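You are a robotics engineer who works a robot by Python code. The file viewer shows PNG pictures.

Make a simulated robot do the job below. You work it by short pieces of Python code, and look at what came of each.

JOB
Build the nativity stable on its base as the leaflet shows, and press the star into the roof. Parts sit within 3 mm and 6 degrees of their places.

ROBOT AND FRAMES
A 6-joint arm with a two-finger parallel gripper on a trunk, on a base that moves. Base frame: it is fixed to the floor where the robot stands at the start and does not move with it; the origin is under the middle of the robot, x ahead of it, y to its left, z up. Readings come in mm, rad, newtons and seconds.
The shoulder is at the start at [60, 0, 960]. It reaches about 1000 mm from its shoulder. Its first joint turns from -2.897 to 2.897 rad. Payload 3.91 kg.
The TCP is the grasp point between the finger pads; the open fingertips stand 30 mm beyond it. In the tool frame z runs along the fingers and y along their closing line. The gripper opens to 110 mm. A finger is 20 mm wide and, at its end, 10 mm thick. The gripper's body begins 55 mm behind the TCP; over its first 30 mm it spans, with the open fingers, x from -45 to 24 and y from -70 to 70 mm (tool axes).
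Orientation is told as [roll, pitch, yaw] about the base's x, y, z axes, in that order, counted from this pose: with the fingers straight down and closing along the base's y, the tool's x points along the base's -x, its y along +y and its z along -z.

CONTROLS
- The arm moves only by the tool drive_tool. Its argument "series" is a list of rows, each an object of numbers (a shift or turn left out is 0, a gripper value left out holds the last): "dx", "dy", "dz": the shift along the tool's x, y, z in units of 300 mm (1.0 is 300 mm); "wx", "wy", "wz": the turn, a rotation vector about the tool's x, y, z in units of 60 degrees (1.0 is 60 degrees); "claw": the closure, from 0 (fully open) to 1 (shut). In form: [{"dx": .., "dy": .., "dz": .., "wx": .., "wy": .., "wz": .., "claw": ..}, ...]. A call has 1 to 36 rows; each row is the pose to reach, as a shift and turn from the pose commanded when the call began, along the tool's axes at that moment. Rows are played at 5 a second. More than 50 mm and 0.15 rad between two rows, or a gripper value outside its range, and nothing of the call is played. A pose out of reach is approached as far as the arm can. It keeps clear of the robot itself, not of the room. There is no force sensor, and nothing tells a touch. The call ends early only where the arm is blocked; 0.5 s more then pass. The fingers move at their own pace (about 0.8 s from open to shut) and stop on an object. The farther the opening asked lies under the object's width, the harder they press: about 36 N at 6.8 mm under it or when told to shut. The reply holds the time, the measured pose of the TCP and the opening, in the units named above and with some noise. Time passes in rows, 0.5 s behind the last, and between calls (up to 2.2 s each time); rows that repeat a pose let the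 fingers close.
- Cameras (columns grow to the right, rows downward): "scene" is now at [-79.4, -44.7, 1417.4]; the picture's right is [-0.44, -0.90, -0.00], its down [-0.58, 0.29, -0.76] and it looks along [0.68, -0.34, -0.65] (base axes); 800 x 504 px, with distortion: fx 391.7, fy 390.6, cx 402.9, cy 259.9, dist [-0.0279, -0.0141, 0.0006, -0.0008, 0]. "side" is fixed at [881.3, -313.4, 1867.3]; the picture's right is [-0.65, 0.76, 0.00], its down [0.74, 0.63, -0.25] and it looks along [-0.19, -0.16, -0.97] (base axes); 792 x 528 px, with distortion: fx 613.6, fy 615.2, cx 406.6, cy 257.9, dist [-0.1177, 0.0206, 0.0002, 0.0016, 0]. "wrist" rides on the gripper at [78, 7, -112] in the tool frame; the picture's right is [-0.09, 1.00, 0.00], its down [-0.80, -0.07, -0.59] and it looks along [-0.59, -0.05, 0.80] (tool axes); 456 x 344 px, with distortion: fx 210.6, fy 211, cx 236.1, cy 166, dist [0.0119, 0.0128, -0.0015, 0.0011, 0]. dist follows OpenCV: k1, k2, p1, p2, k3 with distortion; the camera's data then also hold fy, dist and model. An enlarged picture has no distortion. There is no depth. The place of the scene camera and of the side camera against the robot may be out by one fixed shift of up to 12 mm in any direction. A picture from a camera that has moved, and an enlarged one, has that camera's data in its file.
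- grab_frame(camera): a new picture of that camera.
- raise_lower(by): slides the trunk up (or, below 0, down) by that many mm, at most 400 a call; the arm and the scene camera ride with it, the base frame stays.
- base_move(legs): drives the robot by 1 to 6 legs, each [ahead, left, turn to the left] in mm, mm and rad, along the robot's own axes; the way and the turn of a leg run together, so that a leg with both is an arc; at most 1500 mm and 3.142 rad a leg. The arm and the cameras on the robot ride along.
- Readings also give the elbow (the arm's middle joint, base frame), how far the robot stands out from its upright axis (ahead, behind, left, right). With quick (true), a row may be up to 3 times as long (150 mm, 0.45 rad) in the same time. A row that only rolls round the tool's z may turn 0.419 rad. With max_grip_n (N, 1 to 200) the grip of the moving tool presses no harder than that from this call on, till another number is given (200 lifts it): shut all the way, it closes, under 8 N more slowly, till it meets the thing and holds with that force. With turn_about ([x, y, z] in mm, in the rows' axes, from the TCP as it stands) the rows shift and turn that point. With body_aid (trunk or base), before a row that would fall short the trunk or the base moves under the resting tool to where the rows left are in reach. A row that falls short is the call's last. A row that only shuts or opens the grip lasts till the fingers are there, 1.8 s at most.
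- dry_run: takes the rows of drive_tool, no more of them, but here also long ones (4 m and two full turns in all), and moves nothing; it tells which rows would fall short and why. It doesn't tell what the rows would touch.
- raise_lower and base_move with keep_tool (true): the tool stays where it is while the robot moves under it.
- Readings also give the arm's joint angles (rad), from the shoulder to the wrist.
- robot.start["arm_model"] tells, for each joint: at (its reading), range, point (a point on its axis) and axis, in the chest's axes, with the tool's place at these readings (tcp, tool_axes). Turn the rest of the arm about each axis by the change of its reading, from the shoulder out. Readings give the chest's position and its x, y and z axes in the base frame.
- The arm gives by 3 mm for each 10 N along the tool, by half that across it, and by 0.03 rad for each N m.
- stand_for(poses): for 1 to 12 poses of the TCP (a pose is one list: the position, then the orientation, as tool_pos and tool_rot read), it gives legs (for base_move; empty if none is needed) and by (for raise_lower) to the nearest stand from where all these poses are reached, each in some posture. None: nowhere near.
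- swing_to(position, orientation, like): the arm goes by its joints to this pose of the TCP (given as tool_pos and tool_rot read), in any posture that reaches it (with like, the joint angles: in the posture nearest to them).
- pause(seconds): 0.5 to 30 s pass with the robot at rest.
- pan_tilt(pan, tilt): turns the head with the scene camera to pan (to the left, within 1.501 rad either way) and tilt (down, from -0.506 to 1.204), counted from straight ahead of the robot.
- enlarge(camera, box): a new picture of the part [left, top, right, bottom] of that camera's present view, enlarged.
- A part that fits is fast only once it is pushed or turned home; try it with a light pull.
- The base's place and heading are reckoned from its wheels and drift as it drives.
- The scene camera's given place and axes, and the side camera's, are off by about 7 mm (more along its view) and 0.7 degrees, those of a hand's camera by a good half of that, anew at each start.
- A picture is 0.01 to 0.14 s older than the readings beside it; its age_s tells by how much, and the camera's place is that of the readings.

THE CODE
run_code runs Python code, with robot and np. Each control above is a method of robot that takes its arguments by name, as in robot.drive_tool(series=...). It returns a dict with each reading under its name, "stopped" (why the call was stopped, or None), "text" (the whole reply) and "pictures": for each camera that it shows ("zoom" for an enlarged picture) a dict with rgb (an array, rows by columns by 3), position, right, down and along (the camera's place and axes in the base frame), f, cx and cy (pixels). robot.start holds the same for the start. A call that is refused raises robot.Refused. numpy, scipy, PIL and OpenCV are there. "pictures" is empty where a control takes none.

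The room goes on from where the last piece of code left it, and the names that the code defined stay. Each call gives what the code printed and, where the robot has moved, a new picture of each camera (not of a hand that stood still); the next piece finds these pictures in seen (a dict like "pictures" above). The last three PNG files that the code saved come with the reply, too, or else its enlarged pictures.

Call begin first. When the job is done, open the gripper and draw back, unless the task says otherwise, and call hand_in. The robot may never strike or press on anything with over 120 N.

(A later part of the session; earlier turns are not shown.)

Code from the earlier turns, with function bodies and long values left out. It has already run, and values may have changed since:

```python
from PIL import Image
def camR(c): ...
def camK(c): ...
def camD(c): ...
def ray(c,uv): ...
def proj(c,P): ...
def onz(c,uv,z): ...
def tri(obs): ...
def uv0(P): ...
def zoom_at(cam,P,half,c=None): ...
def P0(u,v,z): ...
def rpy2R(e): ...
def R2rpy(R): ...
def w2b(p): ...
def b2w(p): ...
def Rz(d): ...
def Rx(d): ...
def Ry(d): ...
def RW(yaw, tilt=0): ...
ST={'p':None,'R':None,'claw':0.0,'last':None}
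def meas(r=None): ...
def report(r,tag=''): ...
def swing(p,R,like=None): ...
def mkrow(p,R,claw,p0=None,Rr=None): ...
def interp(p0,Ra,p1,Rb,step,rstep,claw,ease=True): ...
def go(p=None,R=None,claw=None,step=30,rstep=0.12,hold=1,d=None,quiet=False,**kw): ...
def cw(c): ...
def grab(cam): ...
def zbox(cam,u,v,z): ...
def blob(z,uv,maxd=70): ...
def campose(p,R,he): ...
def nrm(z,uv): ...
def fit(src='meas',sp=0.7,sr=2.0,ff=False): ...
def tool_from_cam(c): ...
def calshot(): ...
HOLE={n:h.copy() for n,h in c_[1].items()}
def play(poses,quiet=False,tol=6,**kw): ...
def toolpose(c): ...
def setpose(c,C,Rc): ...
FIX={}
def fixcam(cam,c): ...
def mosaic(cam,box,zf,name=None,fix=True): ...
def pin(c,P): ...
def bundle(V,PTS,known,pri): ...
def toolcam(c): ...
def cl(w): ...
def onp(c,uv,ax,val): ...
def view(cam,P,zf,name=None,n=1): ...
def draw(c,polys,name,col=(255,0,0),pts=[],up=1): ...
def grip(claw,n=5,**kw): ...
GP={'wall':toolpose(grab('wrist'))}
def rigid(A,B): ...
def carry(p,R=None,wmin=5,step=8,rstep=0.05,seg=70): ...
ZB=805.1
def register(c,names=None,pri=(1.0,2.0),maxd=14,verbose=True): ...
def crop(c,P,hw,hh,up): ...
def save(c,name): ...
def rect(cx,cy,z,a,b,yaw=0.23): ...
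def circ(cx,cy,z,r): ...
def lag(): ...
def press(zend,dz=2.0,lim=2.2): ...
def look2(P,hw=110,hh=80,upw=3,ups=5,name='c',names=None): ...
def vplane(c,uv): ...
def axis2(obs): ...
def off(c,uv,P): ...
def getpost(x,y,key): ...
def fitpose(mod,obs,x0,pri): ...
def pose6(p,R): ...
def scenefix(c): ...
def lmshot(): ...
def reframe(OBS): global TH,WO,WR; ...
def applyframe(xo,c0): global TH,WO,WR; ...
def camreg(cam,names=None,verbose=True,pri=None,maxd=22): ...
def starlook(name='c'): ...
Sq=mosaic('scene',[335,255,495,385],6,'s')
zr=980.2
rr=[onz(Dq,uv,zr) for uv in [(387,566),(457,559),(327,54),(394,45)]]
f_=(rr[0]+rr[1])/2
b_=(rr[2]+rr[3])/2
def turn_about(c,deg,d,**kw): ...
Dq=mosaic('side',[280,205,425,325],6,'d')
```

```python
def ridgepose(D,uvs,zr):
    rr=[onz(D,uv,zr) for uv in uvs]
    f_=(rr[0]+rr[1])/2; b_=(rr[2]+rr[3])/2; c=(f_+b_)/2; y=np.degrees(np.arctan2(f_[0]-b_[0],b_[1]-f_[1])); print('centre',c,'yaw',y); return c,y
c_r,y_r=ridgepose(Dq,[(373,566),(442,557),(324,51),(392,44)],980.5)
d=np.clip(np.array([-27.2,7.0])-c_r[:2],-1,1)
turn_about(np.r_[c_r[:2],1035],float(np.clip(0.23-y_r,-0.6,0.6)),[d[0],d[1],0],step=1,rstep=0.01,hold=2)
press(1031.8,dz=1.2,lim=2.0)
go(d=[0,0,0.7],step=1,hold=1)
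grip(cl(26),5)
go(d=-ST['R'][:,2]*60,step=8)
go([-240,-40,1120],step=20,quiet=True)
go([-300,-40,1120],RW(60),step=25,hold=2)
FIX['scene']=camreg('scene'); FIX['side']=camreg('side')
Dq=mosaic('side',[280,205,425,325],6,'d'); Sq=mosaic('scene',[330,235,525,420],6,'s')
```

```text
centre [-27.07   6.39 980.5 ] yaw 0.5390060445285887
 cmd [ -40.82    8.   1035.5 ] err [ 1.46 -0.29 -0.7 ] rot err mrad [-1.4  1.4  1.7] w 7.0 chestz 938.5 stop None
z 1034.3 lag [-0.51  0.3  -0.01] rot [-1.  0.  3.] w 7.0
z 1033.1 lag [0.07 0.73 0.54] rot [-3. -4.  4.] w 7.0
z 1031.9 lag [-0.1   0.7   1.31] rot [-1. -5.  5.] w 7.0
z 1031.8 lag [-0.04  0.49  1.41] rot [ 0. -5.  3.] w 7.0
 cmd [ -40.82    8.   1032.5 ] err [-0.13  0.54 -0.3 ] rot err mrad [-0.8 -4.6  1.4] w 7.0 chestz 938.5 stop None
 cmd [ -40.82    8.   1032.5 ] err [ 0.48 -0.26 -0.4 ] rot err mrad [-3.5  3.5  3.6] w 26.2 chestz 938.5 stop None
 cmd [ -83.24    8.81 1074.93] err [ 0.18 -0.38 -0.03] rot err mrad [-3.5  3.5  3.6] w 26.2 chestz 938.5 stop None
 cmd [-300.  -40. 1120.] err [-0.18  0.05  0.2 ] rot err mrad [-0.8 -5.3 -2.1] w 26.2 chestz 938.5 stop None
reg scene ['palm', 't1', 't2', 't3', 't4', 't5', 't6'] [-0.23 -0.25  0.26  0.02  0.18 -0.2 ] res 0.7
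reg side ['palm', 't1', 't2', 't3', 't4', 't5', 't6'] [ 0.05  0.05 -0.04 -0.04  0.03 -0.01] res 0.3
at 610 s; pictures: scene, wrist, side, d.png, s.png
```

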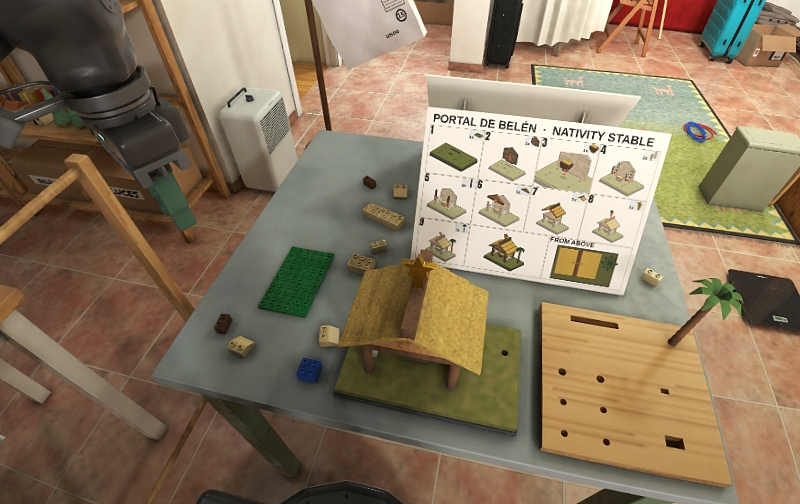

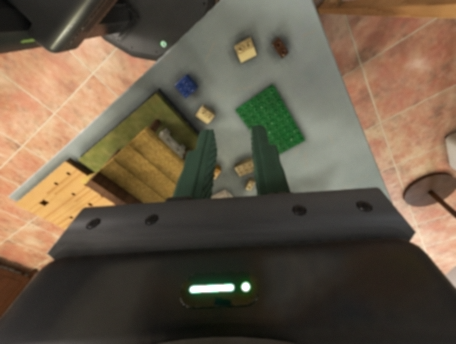

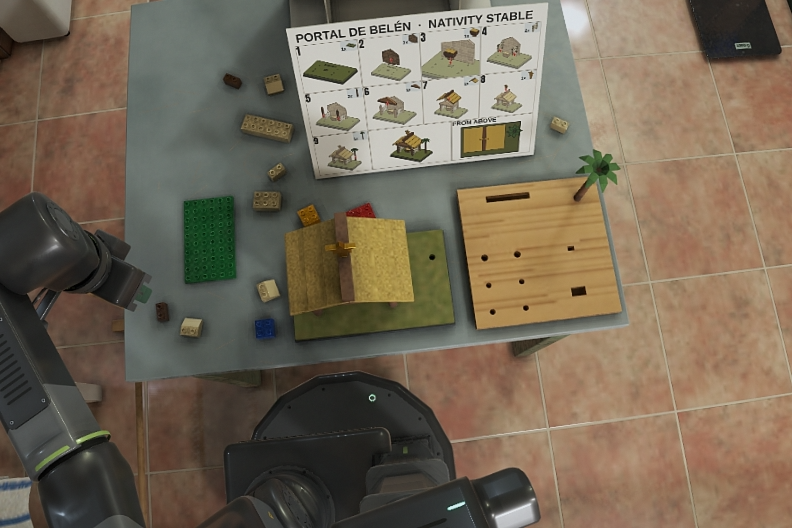

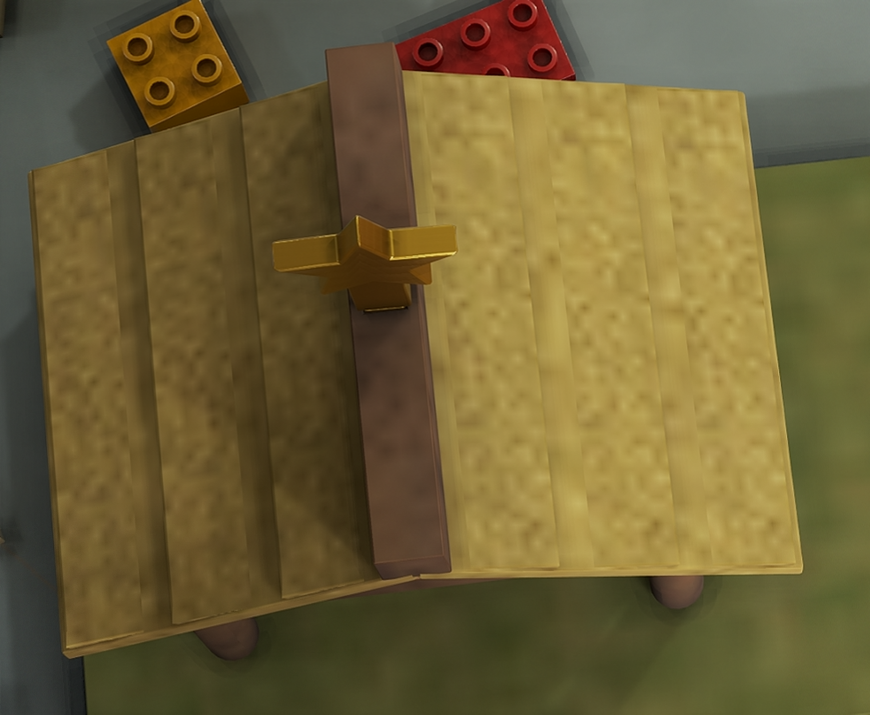

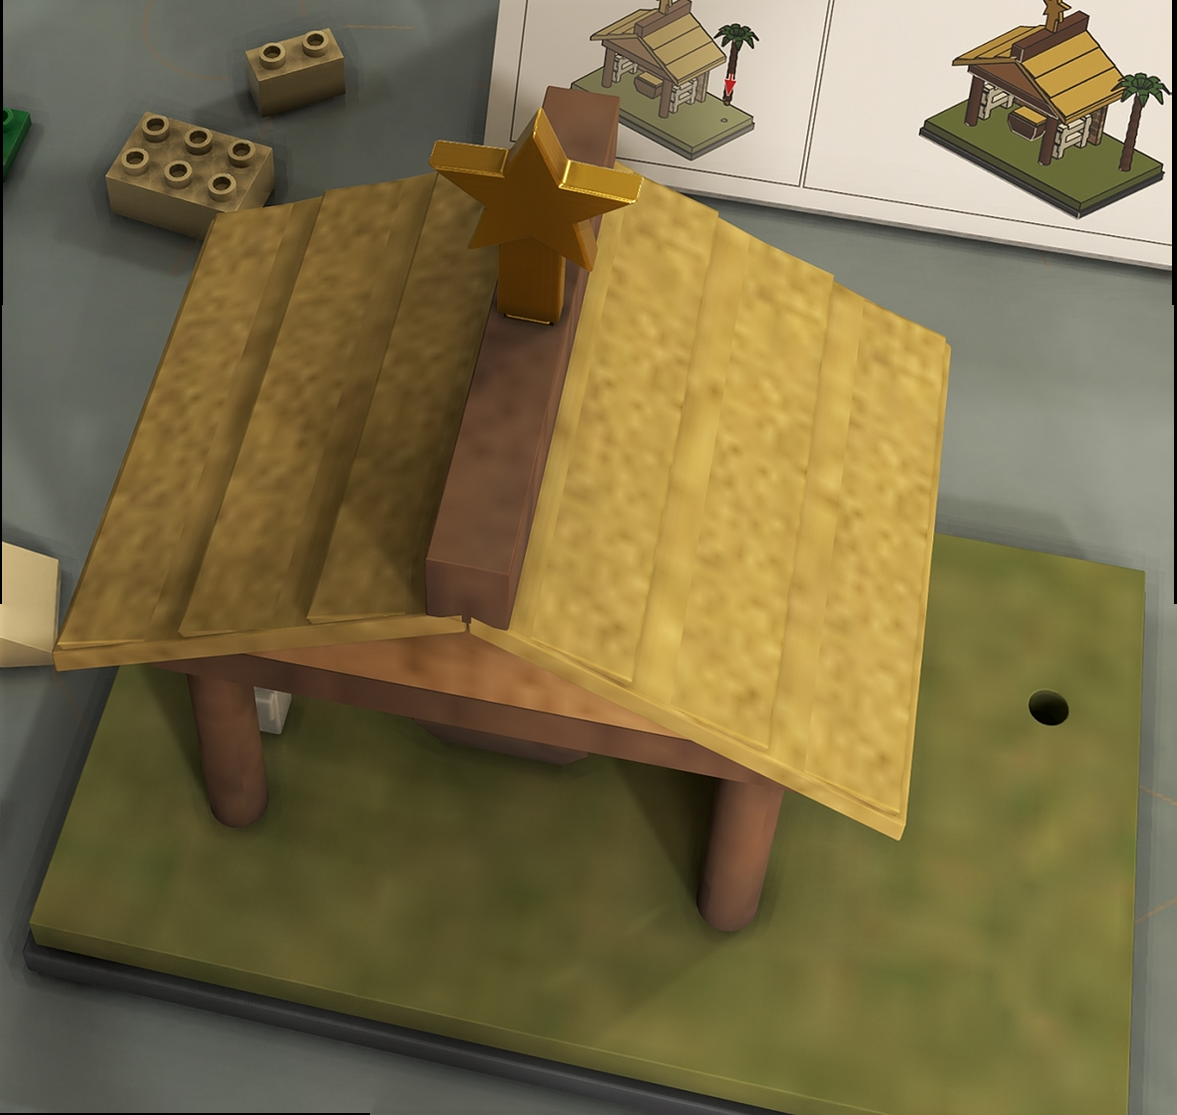

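```python
ridgepose(Dq,[(375,563),(444,555),(326,49),(394,42)],978.3)
print('star tips',tri([(Dq,(275,271)),(Sq,(431,167))]),tri([(Dq,(457,252)),(Sq,(638,200))]))
go([-290,-60,1150],RW(90),step=25)
r=robot.base_move(legs=[[-360,78,0]]); ST['last']=r; print(r['text'])
print(meas()[0], b2w([*r['robot x, y, heading'][:2],0]))
r=robot.pan_tilt(pan=-1.2,tilt=0.85); ST['last']=r
```

```text
centre [-26.66   7.52 978.3 ] yaw 0.534649108614783
star tips (array([ -48.4 ,    3.92, 1026.53]), [0.2, 0.2]) (array([  -4.51,    3.54, 1027.71]), [0.1, 0.1])
 cmd [-290.  -60. 1150.] err [ 0.12 -0.42 -0.5 ] rot err mrad [ 1.  -3.   4.3] w 26.2 chestz 938.5 stop None
t: 614.7
tool_pos: [789.6, -360.3, 1148.9]
tool_rot: [0.003, 0.001, -2.329]
gripper_width: 26.2
joint angles: [1.059, 0.047, 0.0, 1.429, 0.002, 1.665, 0.515]
elbow: [941.3, -22.6, 1368.9]
trunk travel left (down, up): [-354.0, 186.0]
robot x, y, heading: [890.4, -7.7, -0.751]
stands out: [280.0, 280.0, 280.0, 373.0]
chest position: [887.5, -10.0, 940.1]
chest axes: [[0.7287, -0.6848, -0.0003], [0.6848, 0.7287, 0.0008], [-0.0003, -0.0008, 1.0]]
head pan, tilt: [-1.351, 0.85]
[  71.97 -137.17 1148.9 ] [ 238.4  -463.96    0.  ]
at 616 s; pictures: scene, wrist, side
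```

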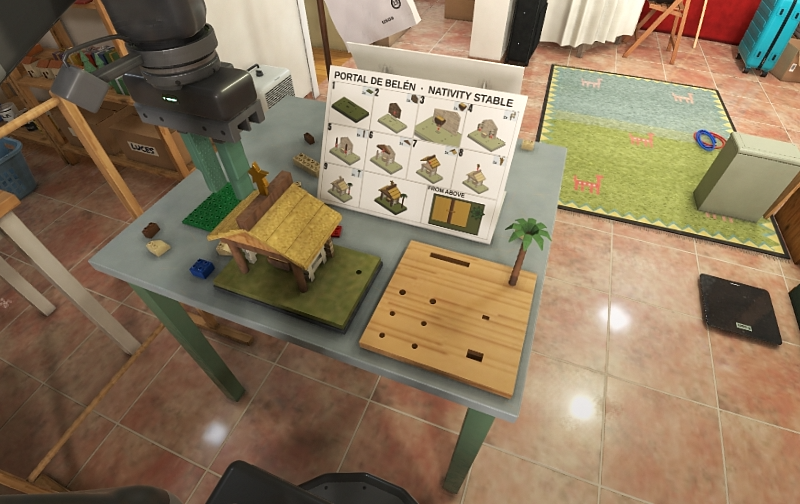

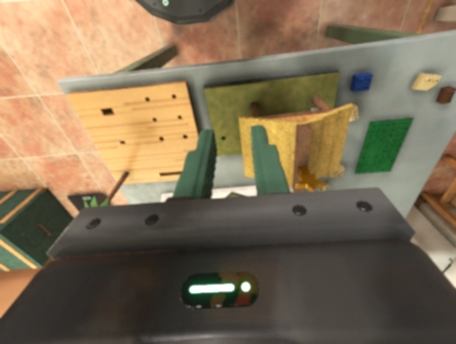

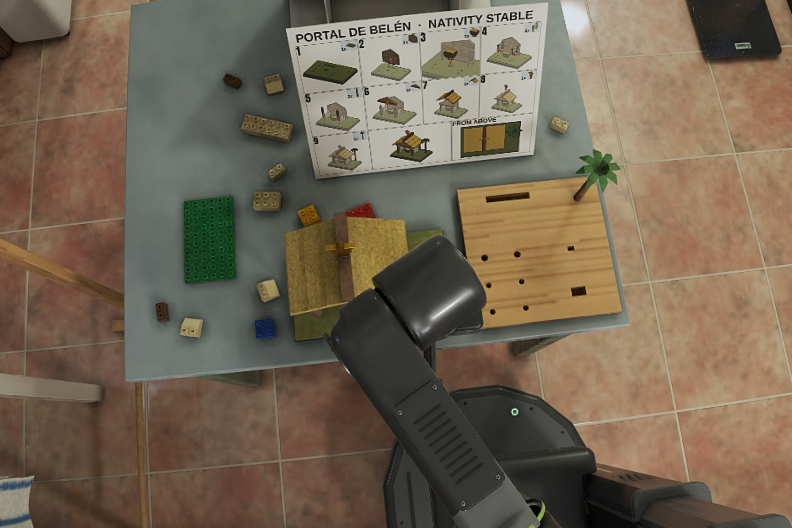

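```python
r=swing([200,-80,1130],RW(90))
OBS=[]
go([230,30,990],RW(90),claw=cl(90),step=30,hold=3); OBS+=lmshot()
go([220,20,930],RW(90),hold=3); OBS+=lmshot()
go([240,-10,940],RW(60),hold=3); OBS+=lmshot()
go([200,-30,950],RW(135,25),hold=3); OBS+=lmshot()
xo,c0=reframe(OBS); applyframe(xo,c0)
c=scenefix(grab('scene')); FIX['scene']=(c['position'],camR(c))
go([100,-170,1060],RW(90),step=30,hold=2)
FIX['scene']=camreg('scene',pri=(4,4),maxd=50); FIX['side']=camreg('side')
Sp=view('scene',[402,119,865],6); Dp=view('side',[402,119,865],6)
for c,n in ((Sp,'s'),(Dp,'d')):
    draw(crop(c,[402,119,865],200,240,2),[circ(402.3,119.5,798,7),circ(402.3,119.5,875,7)],n,pts=[(402.3,119.5,934.7)]+[(402.3+39.3*np.cos(a),119.5+39.3*np.sin(a),927.5) for a in np.radians(np.arange(8)*45+0.23)])
```

```text
swing cmd [ 200.  -80. 1130.] err [ 1.51 -0.41  0.2 ] rot err mrad [-3.  -1.   2.3] w 26.2 chestz 940.6 stop None
 cmd [230.  30. 990.] err [ 0.95 -2.    0.8 ] rot err mrad [3.  2.  1.3] w 90.0 chestz 939.8 stop None
{'palm': [1.0, -2.8], 't2': [1.1, -2.7], 't4': [1.0, -2.6], 't5': [1.0, -2.8], 't6': [1.0, -2.8]}
 cmd [220.  20. 930.] err [ 0.46 -0.4   1.7 ] rot err mrad [3.  2.  1.3] w 90.0 chestz 939.8 stop None
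{'palm': [0.3, -2.0], 't2': [0.4, -2.0], 't4': [0.3, -1.9], 't5': [0.4, -2.0], 't6': [0.4, -1.9]}
 cmd [240. -10. 940.] err [ 0.28  0.23 -0.2 ] rot err mrad [1.  1.7 2.9] w 90.0 chestz 939.8 stop None
{'palm': [-0.1, -2.2], 't1': [0.1, -2.1], 't2': [0.1, -2.3], 't3': [-0.1, -2.0], 't4': [-0.0, -2.2], 't5': [0.1, -2.3], 't6': [0.1, -2.2]}
 cmd [200. -30. 950.] err [ 0.48  1.64 -0.6 ] rot err mrad [-7.5  1.5 -3.2] w 90.0 chestz 939.8 stop None
{'palm': [-0.2, -1.4], 't2': [0.0, -1.5], 't5': [0.1, -1.4], 't6': [0.1, -1.3]}
offset [ 0.28 -2.12 -0.03] rms 0.4250516677379728 centre [217.66  -1.05]
 cmd [ 100. -170. 1060.] err [-0.28  1.77 -0.3 ] rot err mrad [2.  2.  0.7] w 90.0 chestz 939.1 stop None
reg scene ['palm', 't1', 't2', 't3', 't4', 't5', 't6'] [-1.09 -1.91  0.37  0.06 -1.77 -2.  ] res 0.9
reg side ['palm', 't1', 't2', 't3', 't4', 't5', 't6'] [ 0.08  0.1  -0.17 -0.06  0.05 -0.11] res 0.5
at 632 s; pictures: scene, wrist, side, s.png, d.png
```

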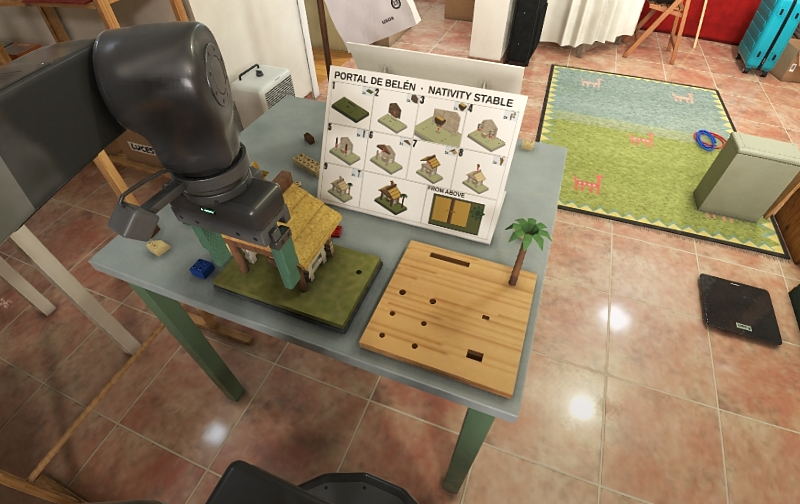

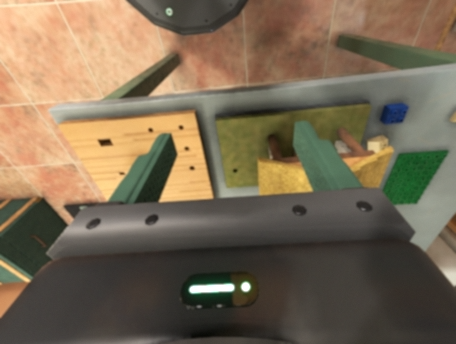

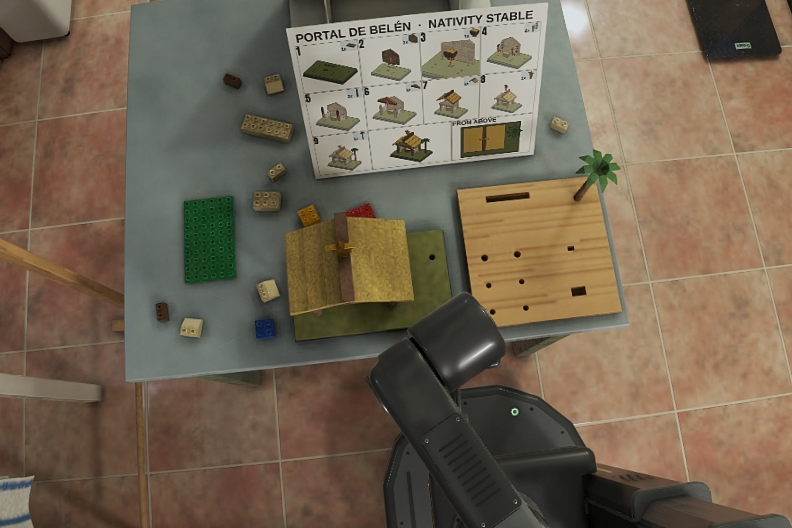

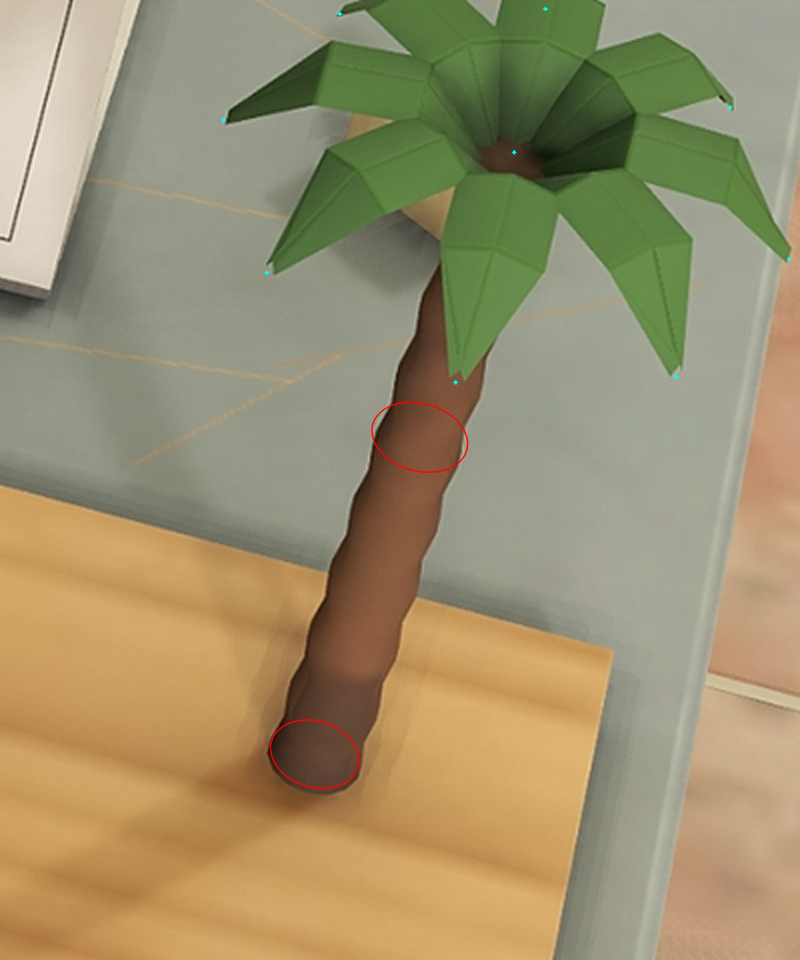

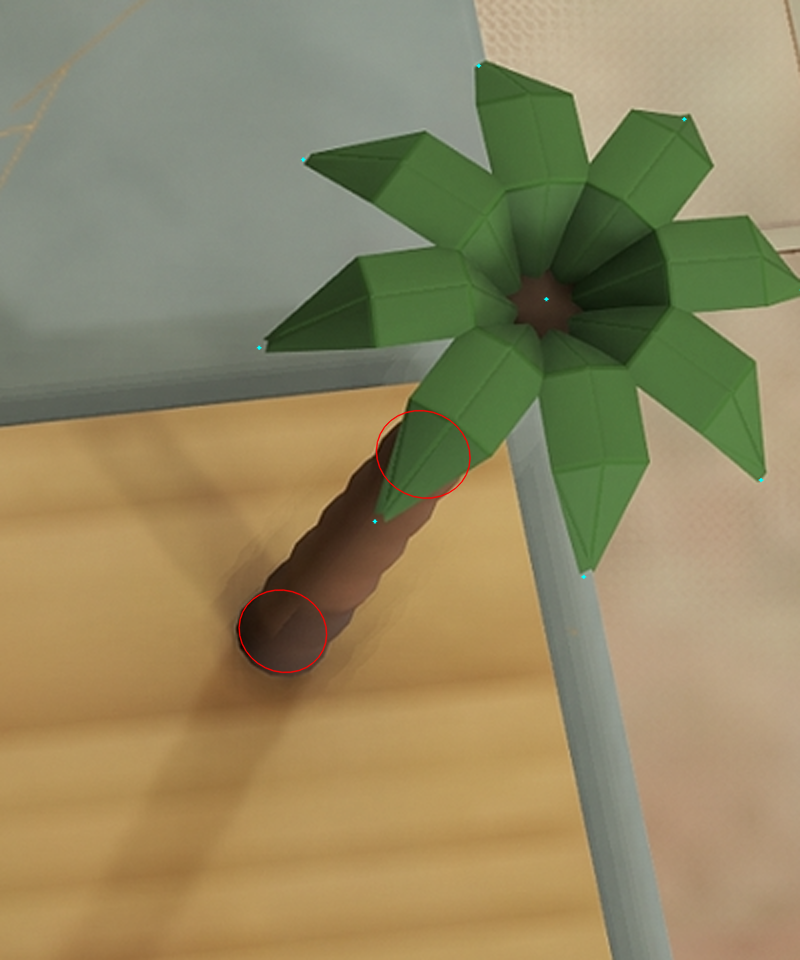

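```python
Rp=RW(135.2,65); axp=-Rp[:,2]; hor=np.array([axp[0],axp[1],0]); hor/=np.linalg.norm(hor); print(axp,hor)
Tr=np.array([402.3,119.4,875]); Pg=Tr+15*axp
Pd=Pg+np.r_[HOLE['palm'][:2]-Tr[:2],7.3]
path=[([330,-80,1020],RW(120,20)),(Pg+hor*75+[0,0,60],Rp),(Pg+hor*75,Rp),(Pg,Rp),(Pg+[0,0,35],Rp),([250,50,Pg[2]+35],Rp),(Pd+[0,0,28],Rp),(Pd,Rp),(Pd+hor*70,Rp),(Pd+hor*70+[0,0,120],Rp)]
print(robot.dry_run(series=[mkrow(np.array(p,float),R,0.5) for p,R in path])['text'])
```

```text
[ 0.64 -0.64  0.42] [ 0.71 -0.7   0.  ]
every row is in reach
at 632 s; pictures: scene, wrist, side
```

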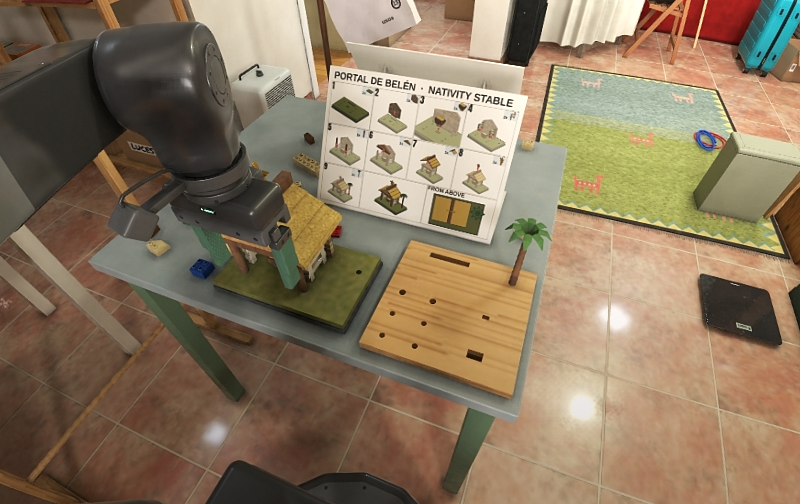

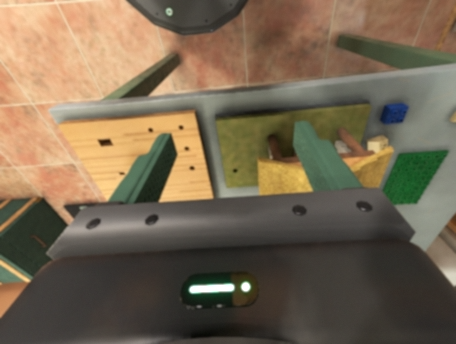

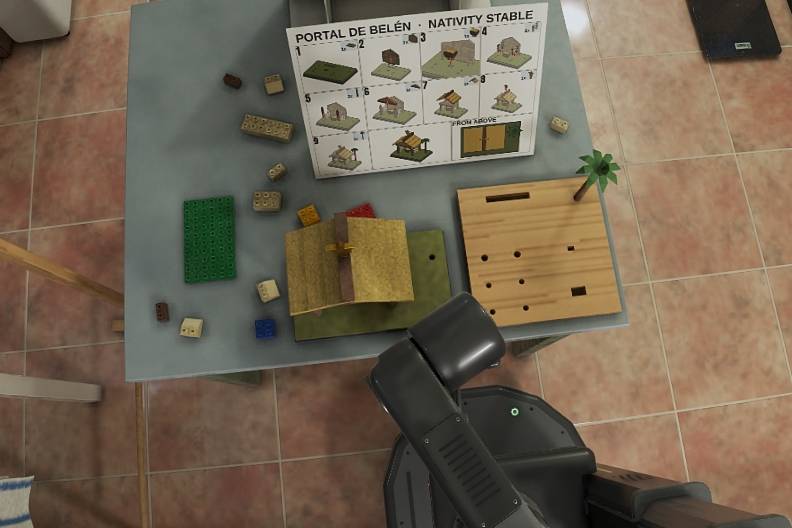

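```python
go([330,-80,1020],RW(120,20),claw=cl(40),step=30,quiet=True)
go(Pg+hor*80+[0,0,70],Rp,step=25,quiet=True)
go(Pg+hor*80,step=12,quiet=True)
go(Pg+hor*45,step=10,hold=3); print(ST['last']['joint angles'])
W=mosaic('wrist',[190,0,280,195],5); print(W['tool'][0]-ST['p'])
side_=np.array([hor[1],-hor[0],0])
draw(W,[circ(402.3,119.4,798,7),[Tr+side_*6.5+[0,0,-77],Tr+side_*6.5+[0,0,40]],[Tr-side_*6.5+[0,0,-77],Tr-side_*6.5+[0,0,40]]],'w',pts=[Tr]);
```

```text
cmd [443.88  78.11 881.34] err [-0.54 -0.21  0.06] rot err mrad [-5.  -1.4  0.3] w 40.3 chestz 939.2 stop None
[2.299, 0.904, 0.0, 1.183, 1.203, 1.318, -2.028]
[-0.56  0.29  0.09]
at 642 s; pictures: scene, wrist, side, w.png
```

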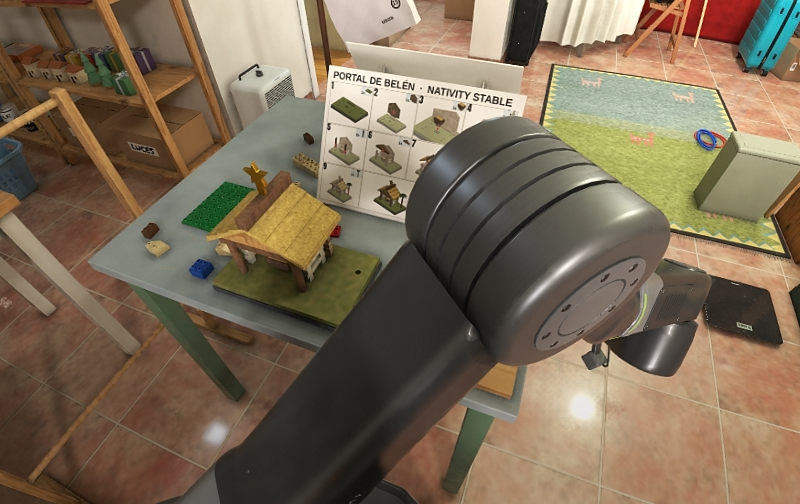

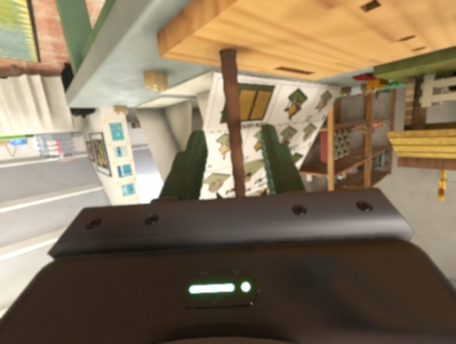

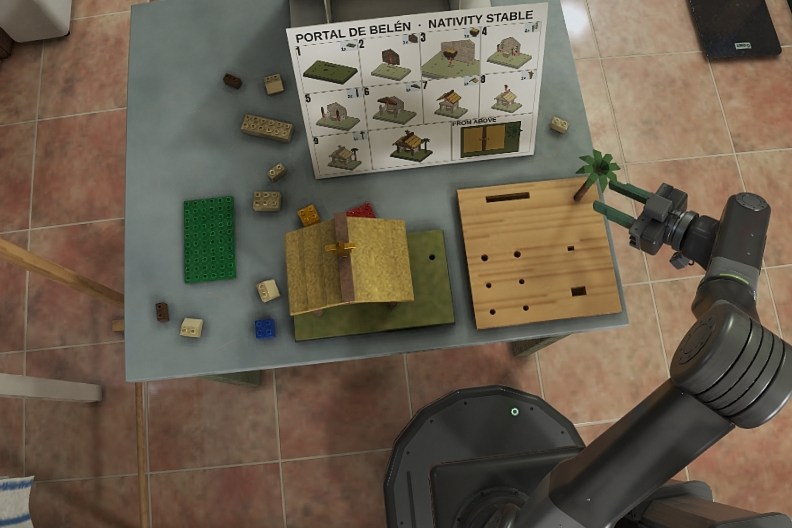

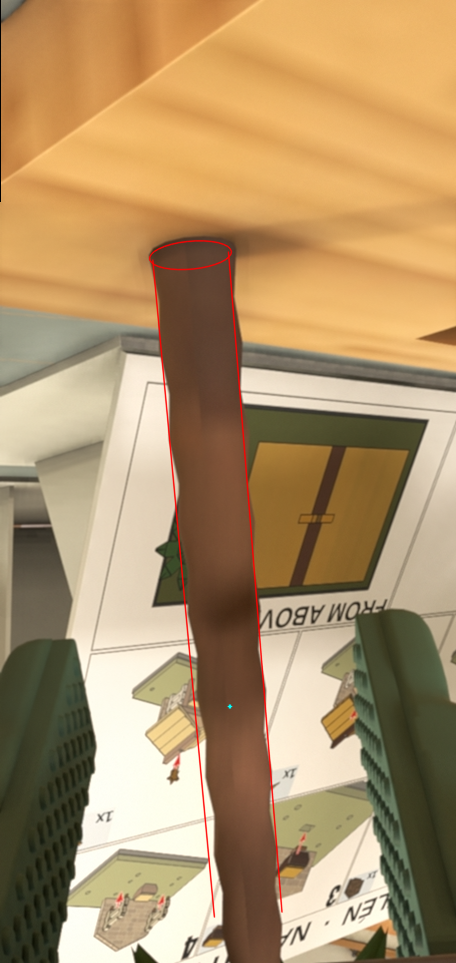

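```python
go(Pg,claw=cl(32),step=7,hold=2)
grip(cl(20),3); grip(1.0,7)
GP['palm']=toolpose(grab('wrist')); print(GP['palm'][0],Pg)
W0=mosaic('wrist',[190,0,280,195],5)
go(d=[0,0,15],step=3,hold=3)
Wt=view('wrist',[402.3,119.4,803],6); CWt=crop(Wt,[402.3,119.4,803],110,110,4); save(CWt,'cw')
W=mosaic('wrist',[190,0,280,195],5)
h=min(W0['rgb'].shape[0],W['rgb'].shape[0]); Image.fromarray(np.hstack([W0['rgb'][:h],W['rgb'][:h]])).save('w.png')
Dt=view('side',[402,119,850],6,'d')
```

```text
cmd [411.95 109.82 881.34] err [-0.46  1.69  0.86] rot err mrad [ 2.9  3.5 -1.3] w 32.1 chestz 939.2 stop None
 cmd [411.95 109.82 881.34] err [ 0.83  0.02 -0.14] rot err mrad [ 1.3  3.7 -1.5] w 20.4 chestz 939.2 stop None
 cmd [411.95 109.82 881.34] err [0.78 0.51 0.06] rot err mrad [ 0.8  5.6 -2.9] w 11.3 chestz 939.2 stop None
[412.65 110.62 881.72] [411.95 109.82 881.34]
 cmd [411.95 109.82 896.34] err [-0.92  0.57  0.36] rot err mrad [ 0.8  5.6 -2.9] w 11.3 chestz 939.2 stop None
at 650 s; pictures: scene, wrist, side, cw.png, w.png, d.png
```

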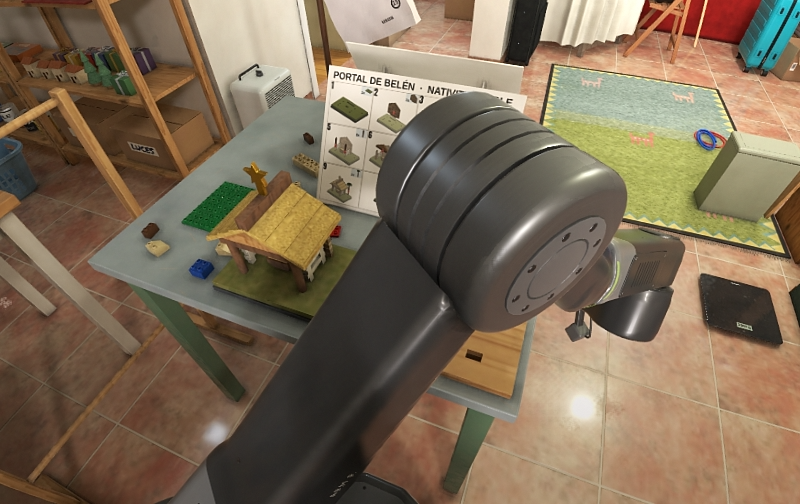

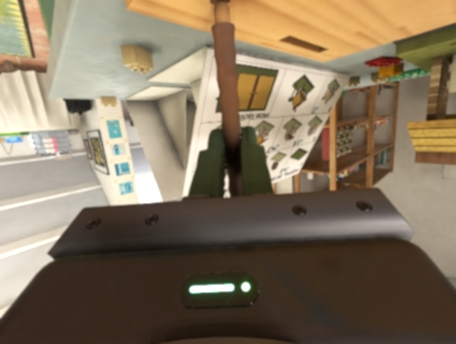

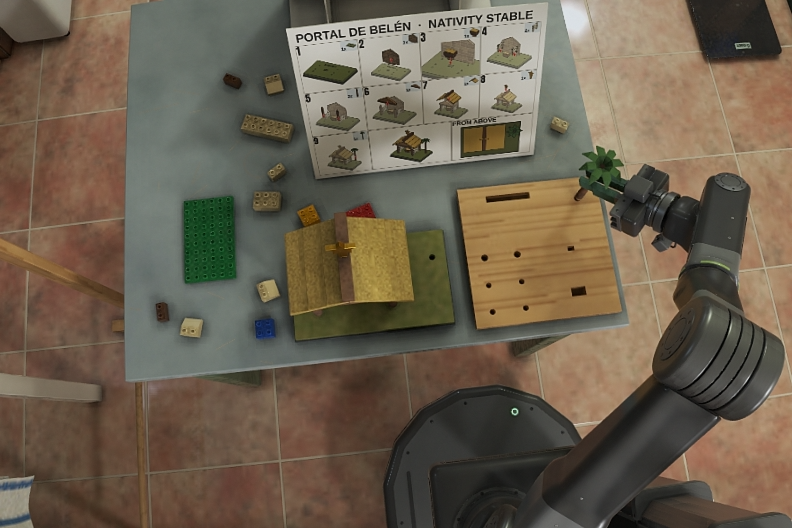

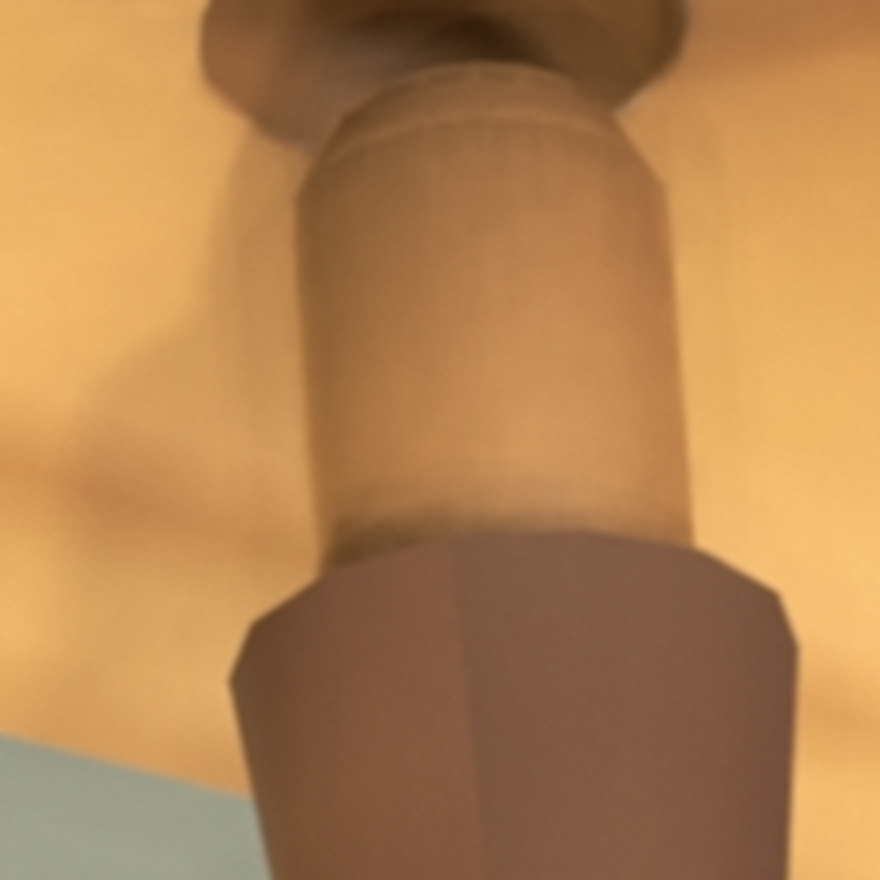

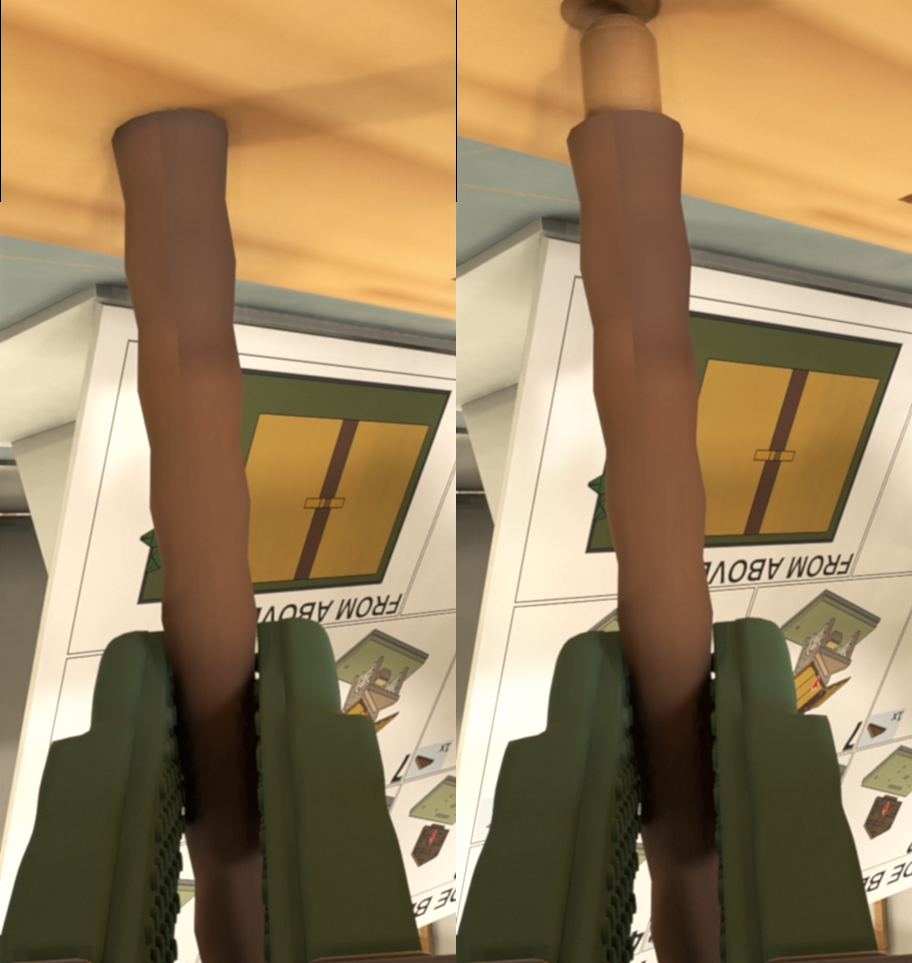

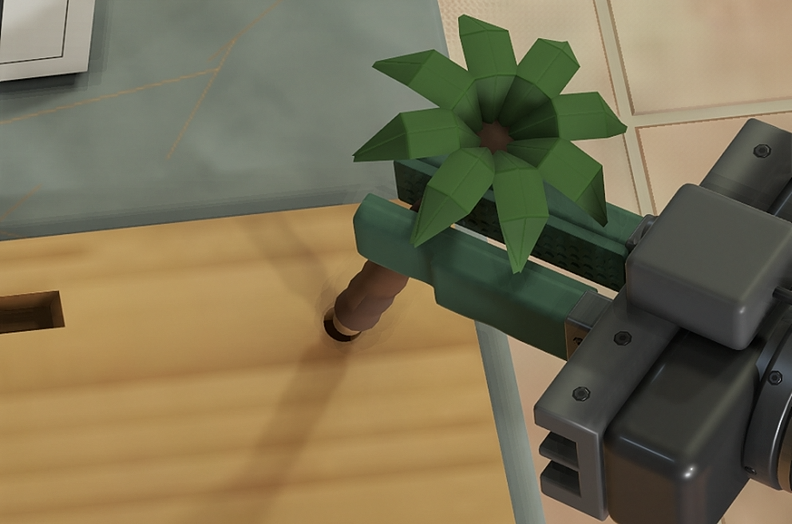

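```python
print('peg axis',axis2([(CWt,(494,350)),(Dt,(344,323))]),'hole',axis2([(CWt,(444,40)),(Dt,(342,325))]))
carry(Pg+[0,0,34],wmin=8,step=8)
carry([200,40,Pg[2]+34],wmin=8,step=11,seg=115)
carry(Pd+[0,0,27],wmin=8,step=7,seg=100)
go(Pd+[0,0,14.5],step=3,hold=3); print(ST['last']['joint angles'])
Hh=HOLE['palm']
Wt=view('wrist',Hh+[0,0,5],6); CW=crop(Wt,Hh+[0,0,5],110,110,4); save(CW,'cw')
Dt=view('side',Hh,6); CD=crop(Dt,Hh,110,110,4); save(CD,'cd')
St=view('scene',Hh,6); CS=crop(St,Hh,110,110,4); save(CS,'cs')
```

```text
peg axis [401.93 118.36] hole [402.26 118.83]
 cmd [411.95 109.82 915.34] err [1.54 0.13 0.06] rot err mrad [ 0.8  5.6 -2.9] w 11.3 chestz 939.2 stop None
 cmd [200.    40.   915.34] err [-0.33  0.35  0.56] rot err mrad [ 0.8  5.6 -2.9] w 11.3 chestz 939.4 stop None
 cmd [127.41  23.59 915.64] err [-0.24 -0.77 -0.34] rot err mrad [ 1.4  5.  -2.7] w 11.3 chestz 939.4 stop None
 cmd [127.41  23.59 903.14] err [-1.04  0.82 -0.64] rot err mrad [ 1.4  5.  -2.7] w 11.2 chestz 939.4 stop None
[1.801, 0.572, 0.0, 1.798, 1.632, 0.89, -2.267]
at 664 s; pictures: scene, wrist, side, cw.png, cd.png, cs.png
```

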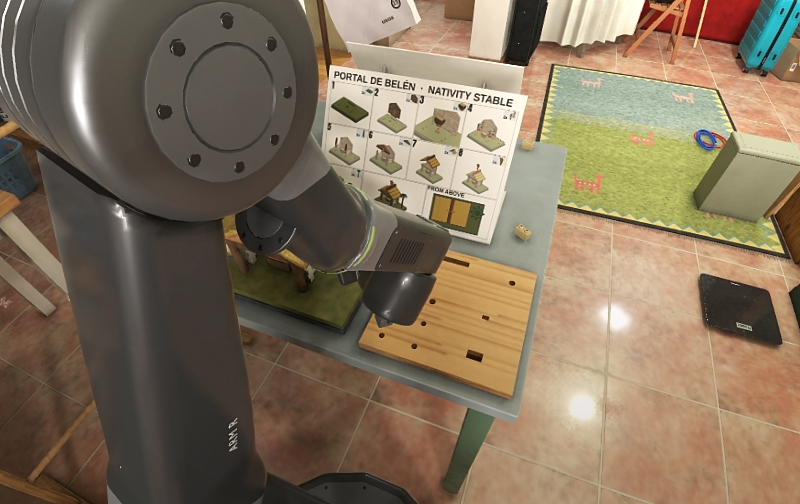

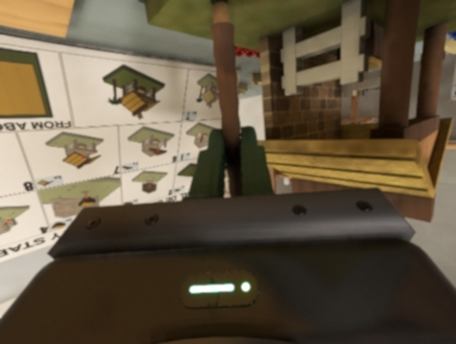

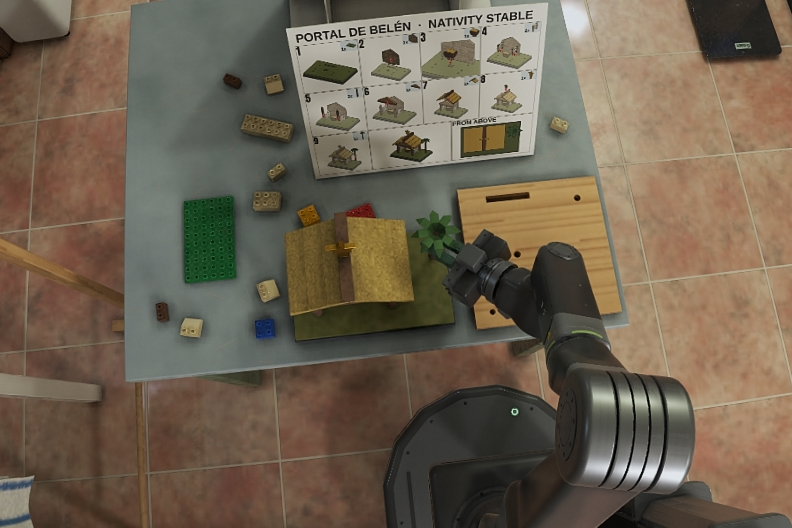

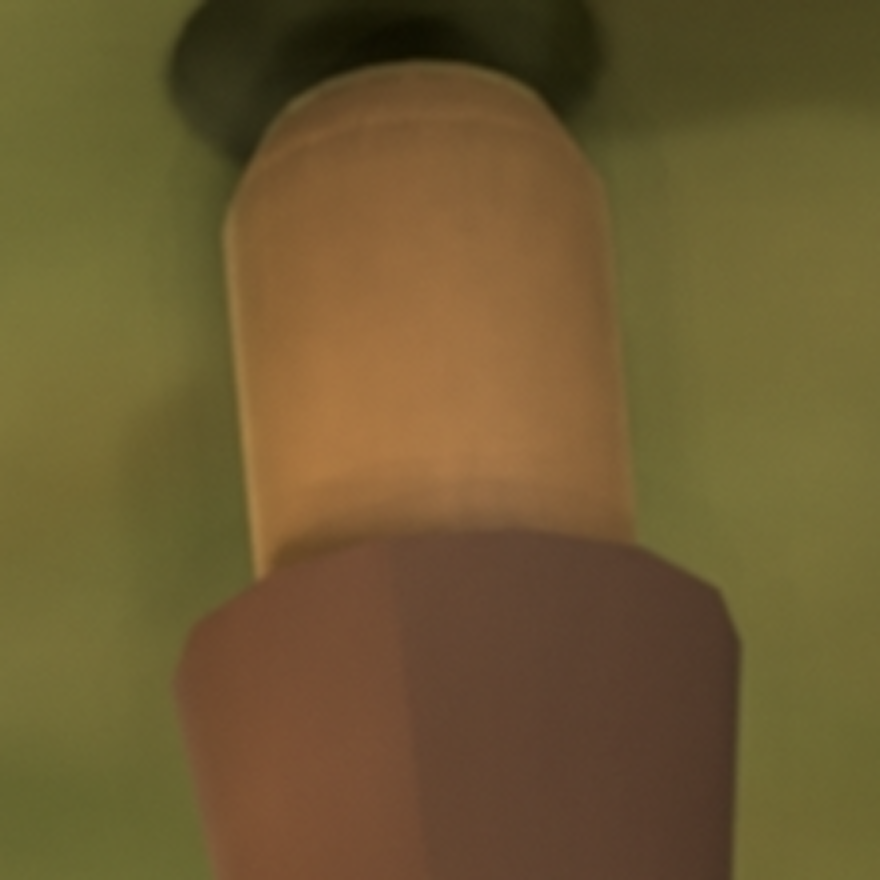

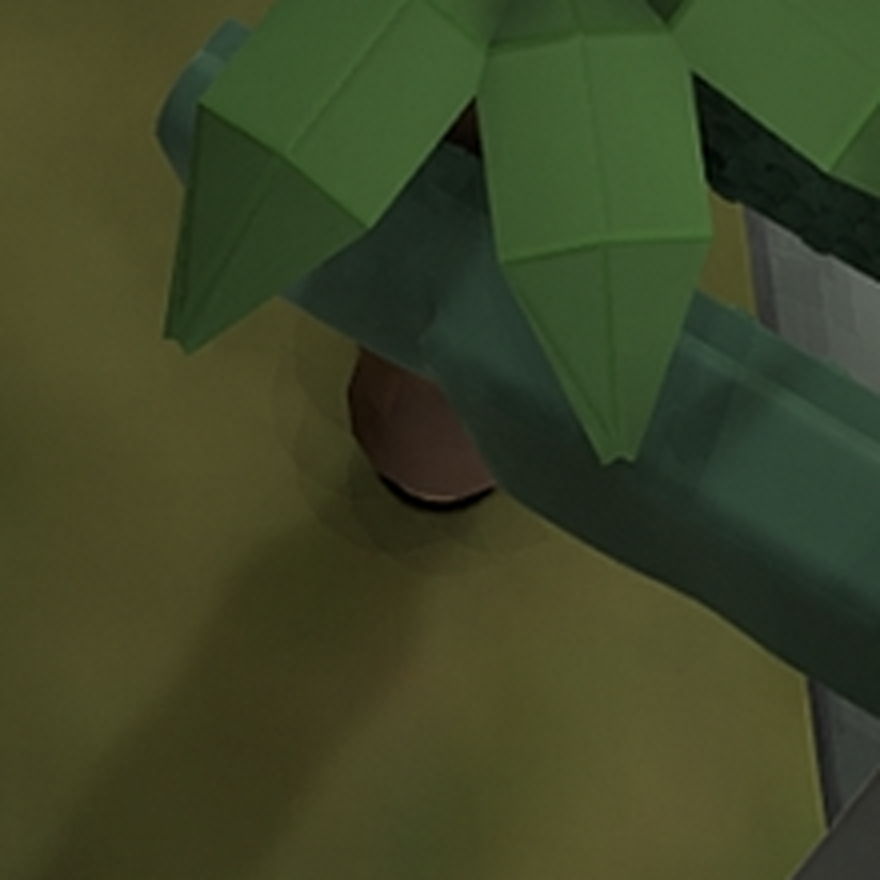

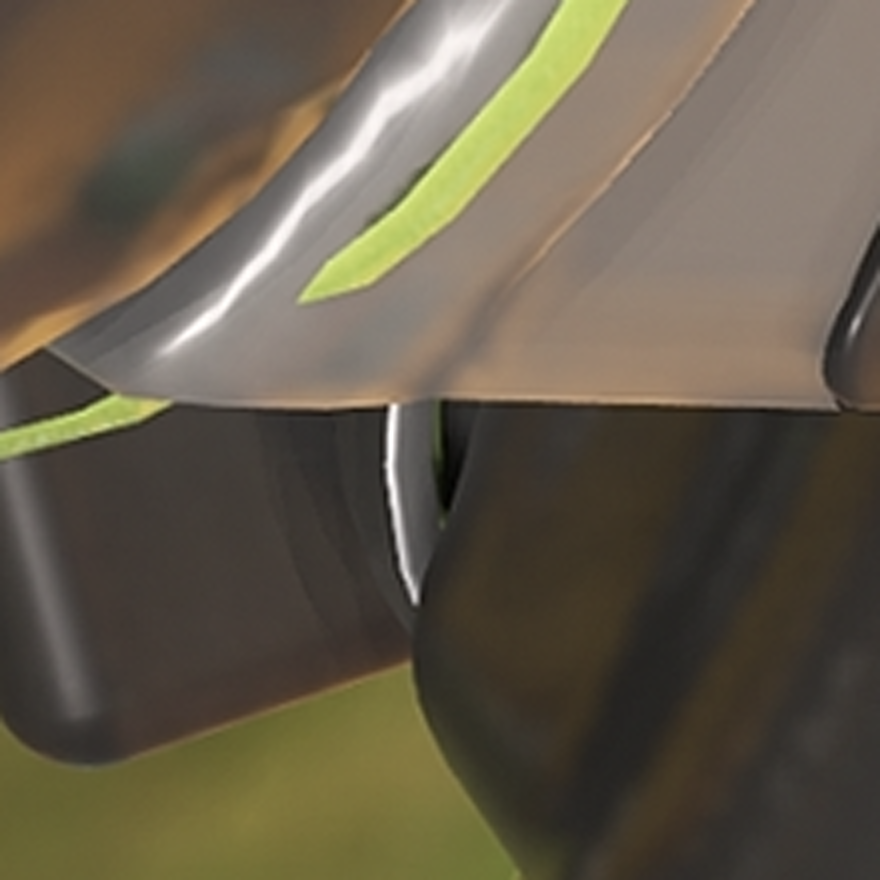

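```python
print('side: shoulder',onz(CD,(446,398),819.6),'hole',onz(CD,(441,443),ZB))
h=axis2([(CW,(387,62)),(CD,(441,443))]); p=axis2([(CW,(430,350)),(CD,(446,398))]); print(h,p,p-h)
print('lateral',off(CW,(430,350),Hh),off(CW,(387,62),Hh))
n_,a_=off(CW,(430,350),Hh); _,b_=off(CW,(387,62),Hh)
eD=(onz(CD,(446,398),819.6)-onz(CD,(441,443),ZB))[:2]; print(eD)
e=n_*(a_-b_)+hor[:2]*float(eD@hor[:2]); print('e',e)
assert np.abs(e).max()<1.5
go(d=[-e[0],-e[1],0],step=1,hold=2)
ok=press(Pd[2]-3,dz=1.6,lim=1.6)
W=mosaic('wrist',[170,0,280,130],5,'w')
```

```text
side: shoulder [117.46  33.01 819.6 ] hole [117.72  33.26 805.1 ]
[118.05  34.4 ] [117.76  34.06] [-0.29 -0.34]
lateral (array([-0.75, -0.66]), np.float64(-0.59)) (array([-0.75, -0.66]), np.float64(-1.02))
[-0.26 -0.25]
e [-0.33 -0.28]
 cmd [127.74  23.87 903.14] err [-1.24  0.11 -0.24] rot err mrad [ 0.8  5.6 -0.9] w 11.2 chestz 939.4 stop None
z 901.5 lag [-0.62  0.99  0.1 ] rot [ 1.  5. -1.] w 11.2
z 899.9 lag [-1.02  0.89  0.68] rot [ 1.  5. -2.] w 11.2
z 898.3 lag [-0.49  1.31 -0.56] rot [ 2.  6. -2.] w 11.2
z 896.7 lag [-0.85  0.54 -0.73] rot [2. 6. 0.] w 11.2
z 895.1 lag [-0.79  0.6  -0.62] rot [ 4.  5. -1.] w 11.2
z 893.5 lag [-1.25  1.18  0.13] rot [-4.  3. -0.] w 11.2
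z 891.9 lag [-1.45  1.47 -0.1 ] rot [-1.  1. -2.] w 11.2
z 890.3 lag [-1.03  1.    1.59] rot [-1.  3. -0.] w 11.2
z 888.7 lag [-1.72  1.08  0.51] rot [-2.  3. -0.] w 11.2
z 887.1 lag [-1.54  0.55  1.65] rot [ 0.  5. -1.] w 11.2
resisting
at 673 s; pictures: scene, wrist, side, w.png
```

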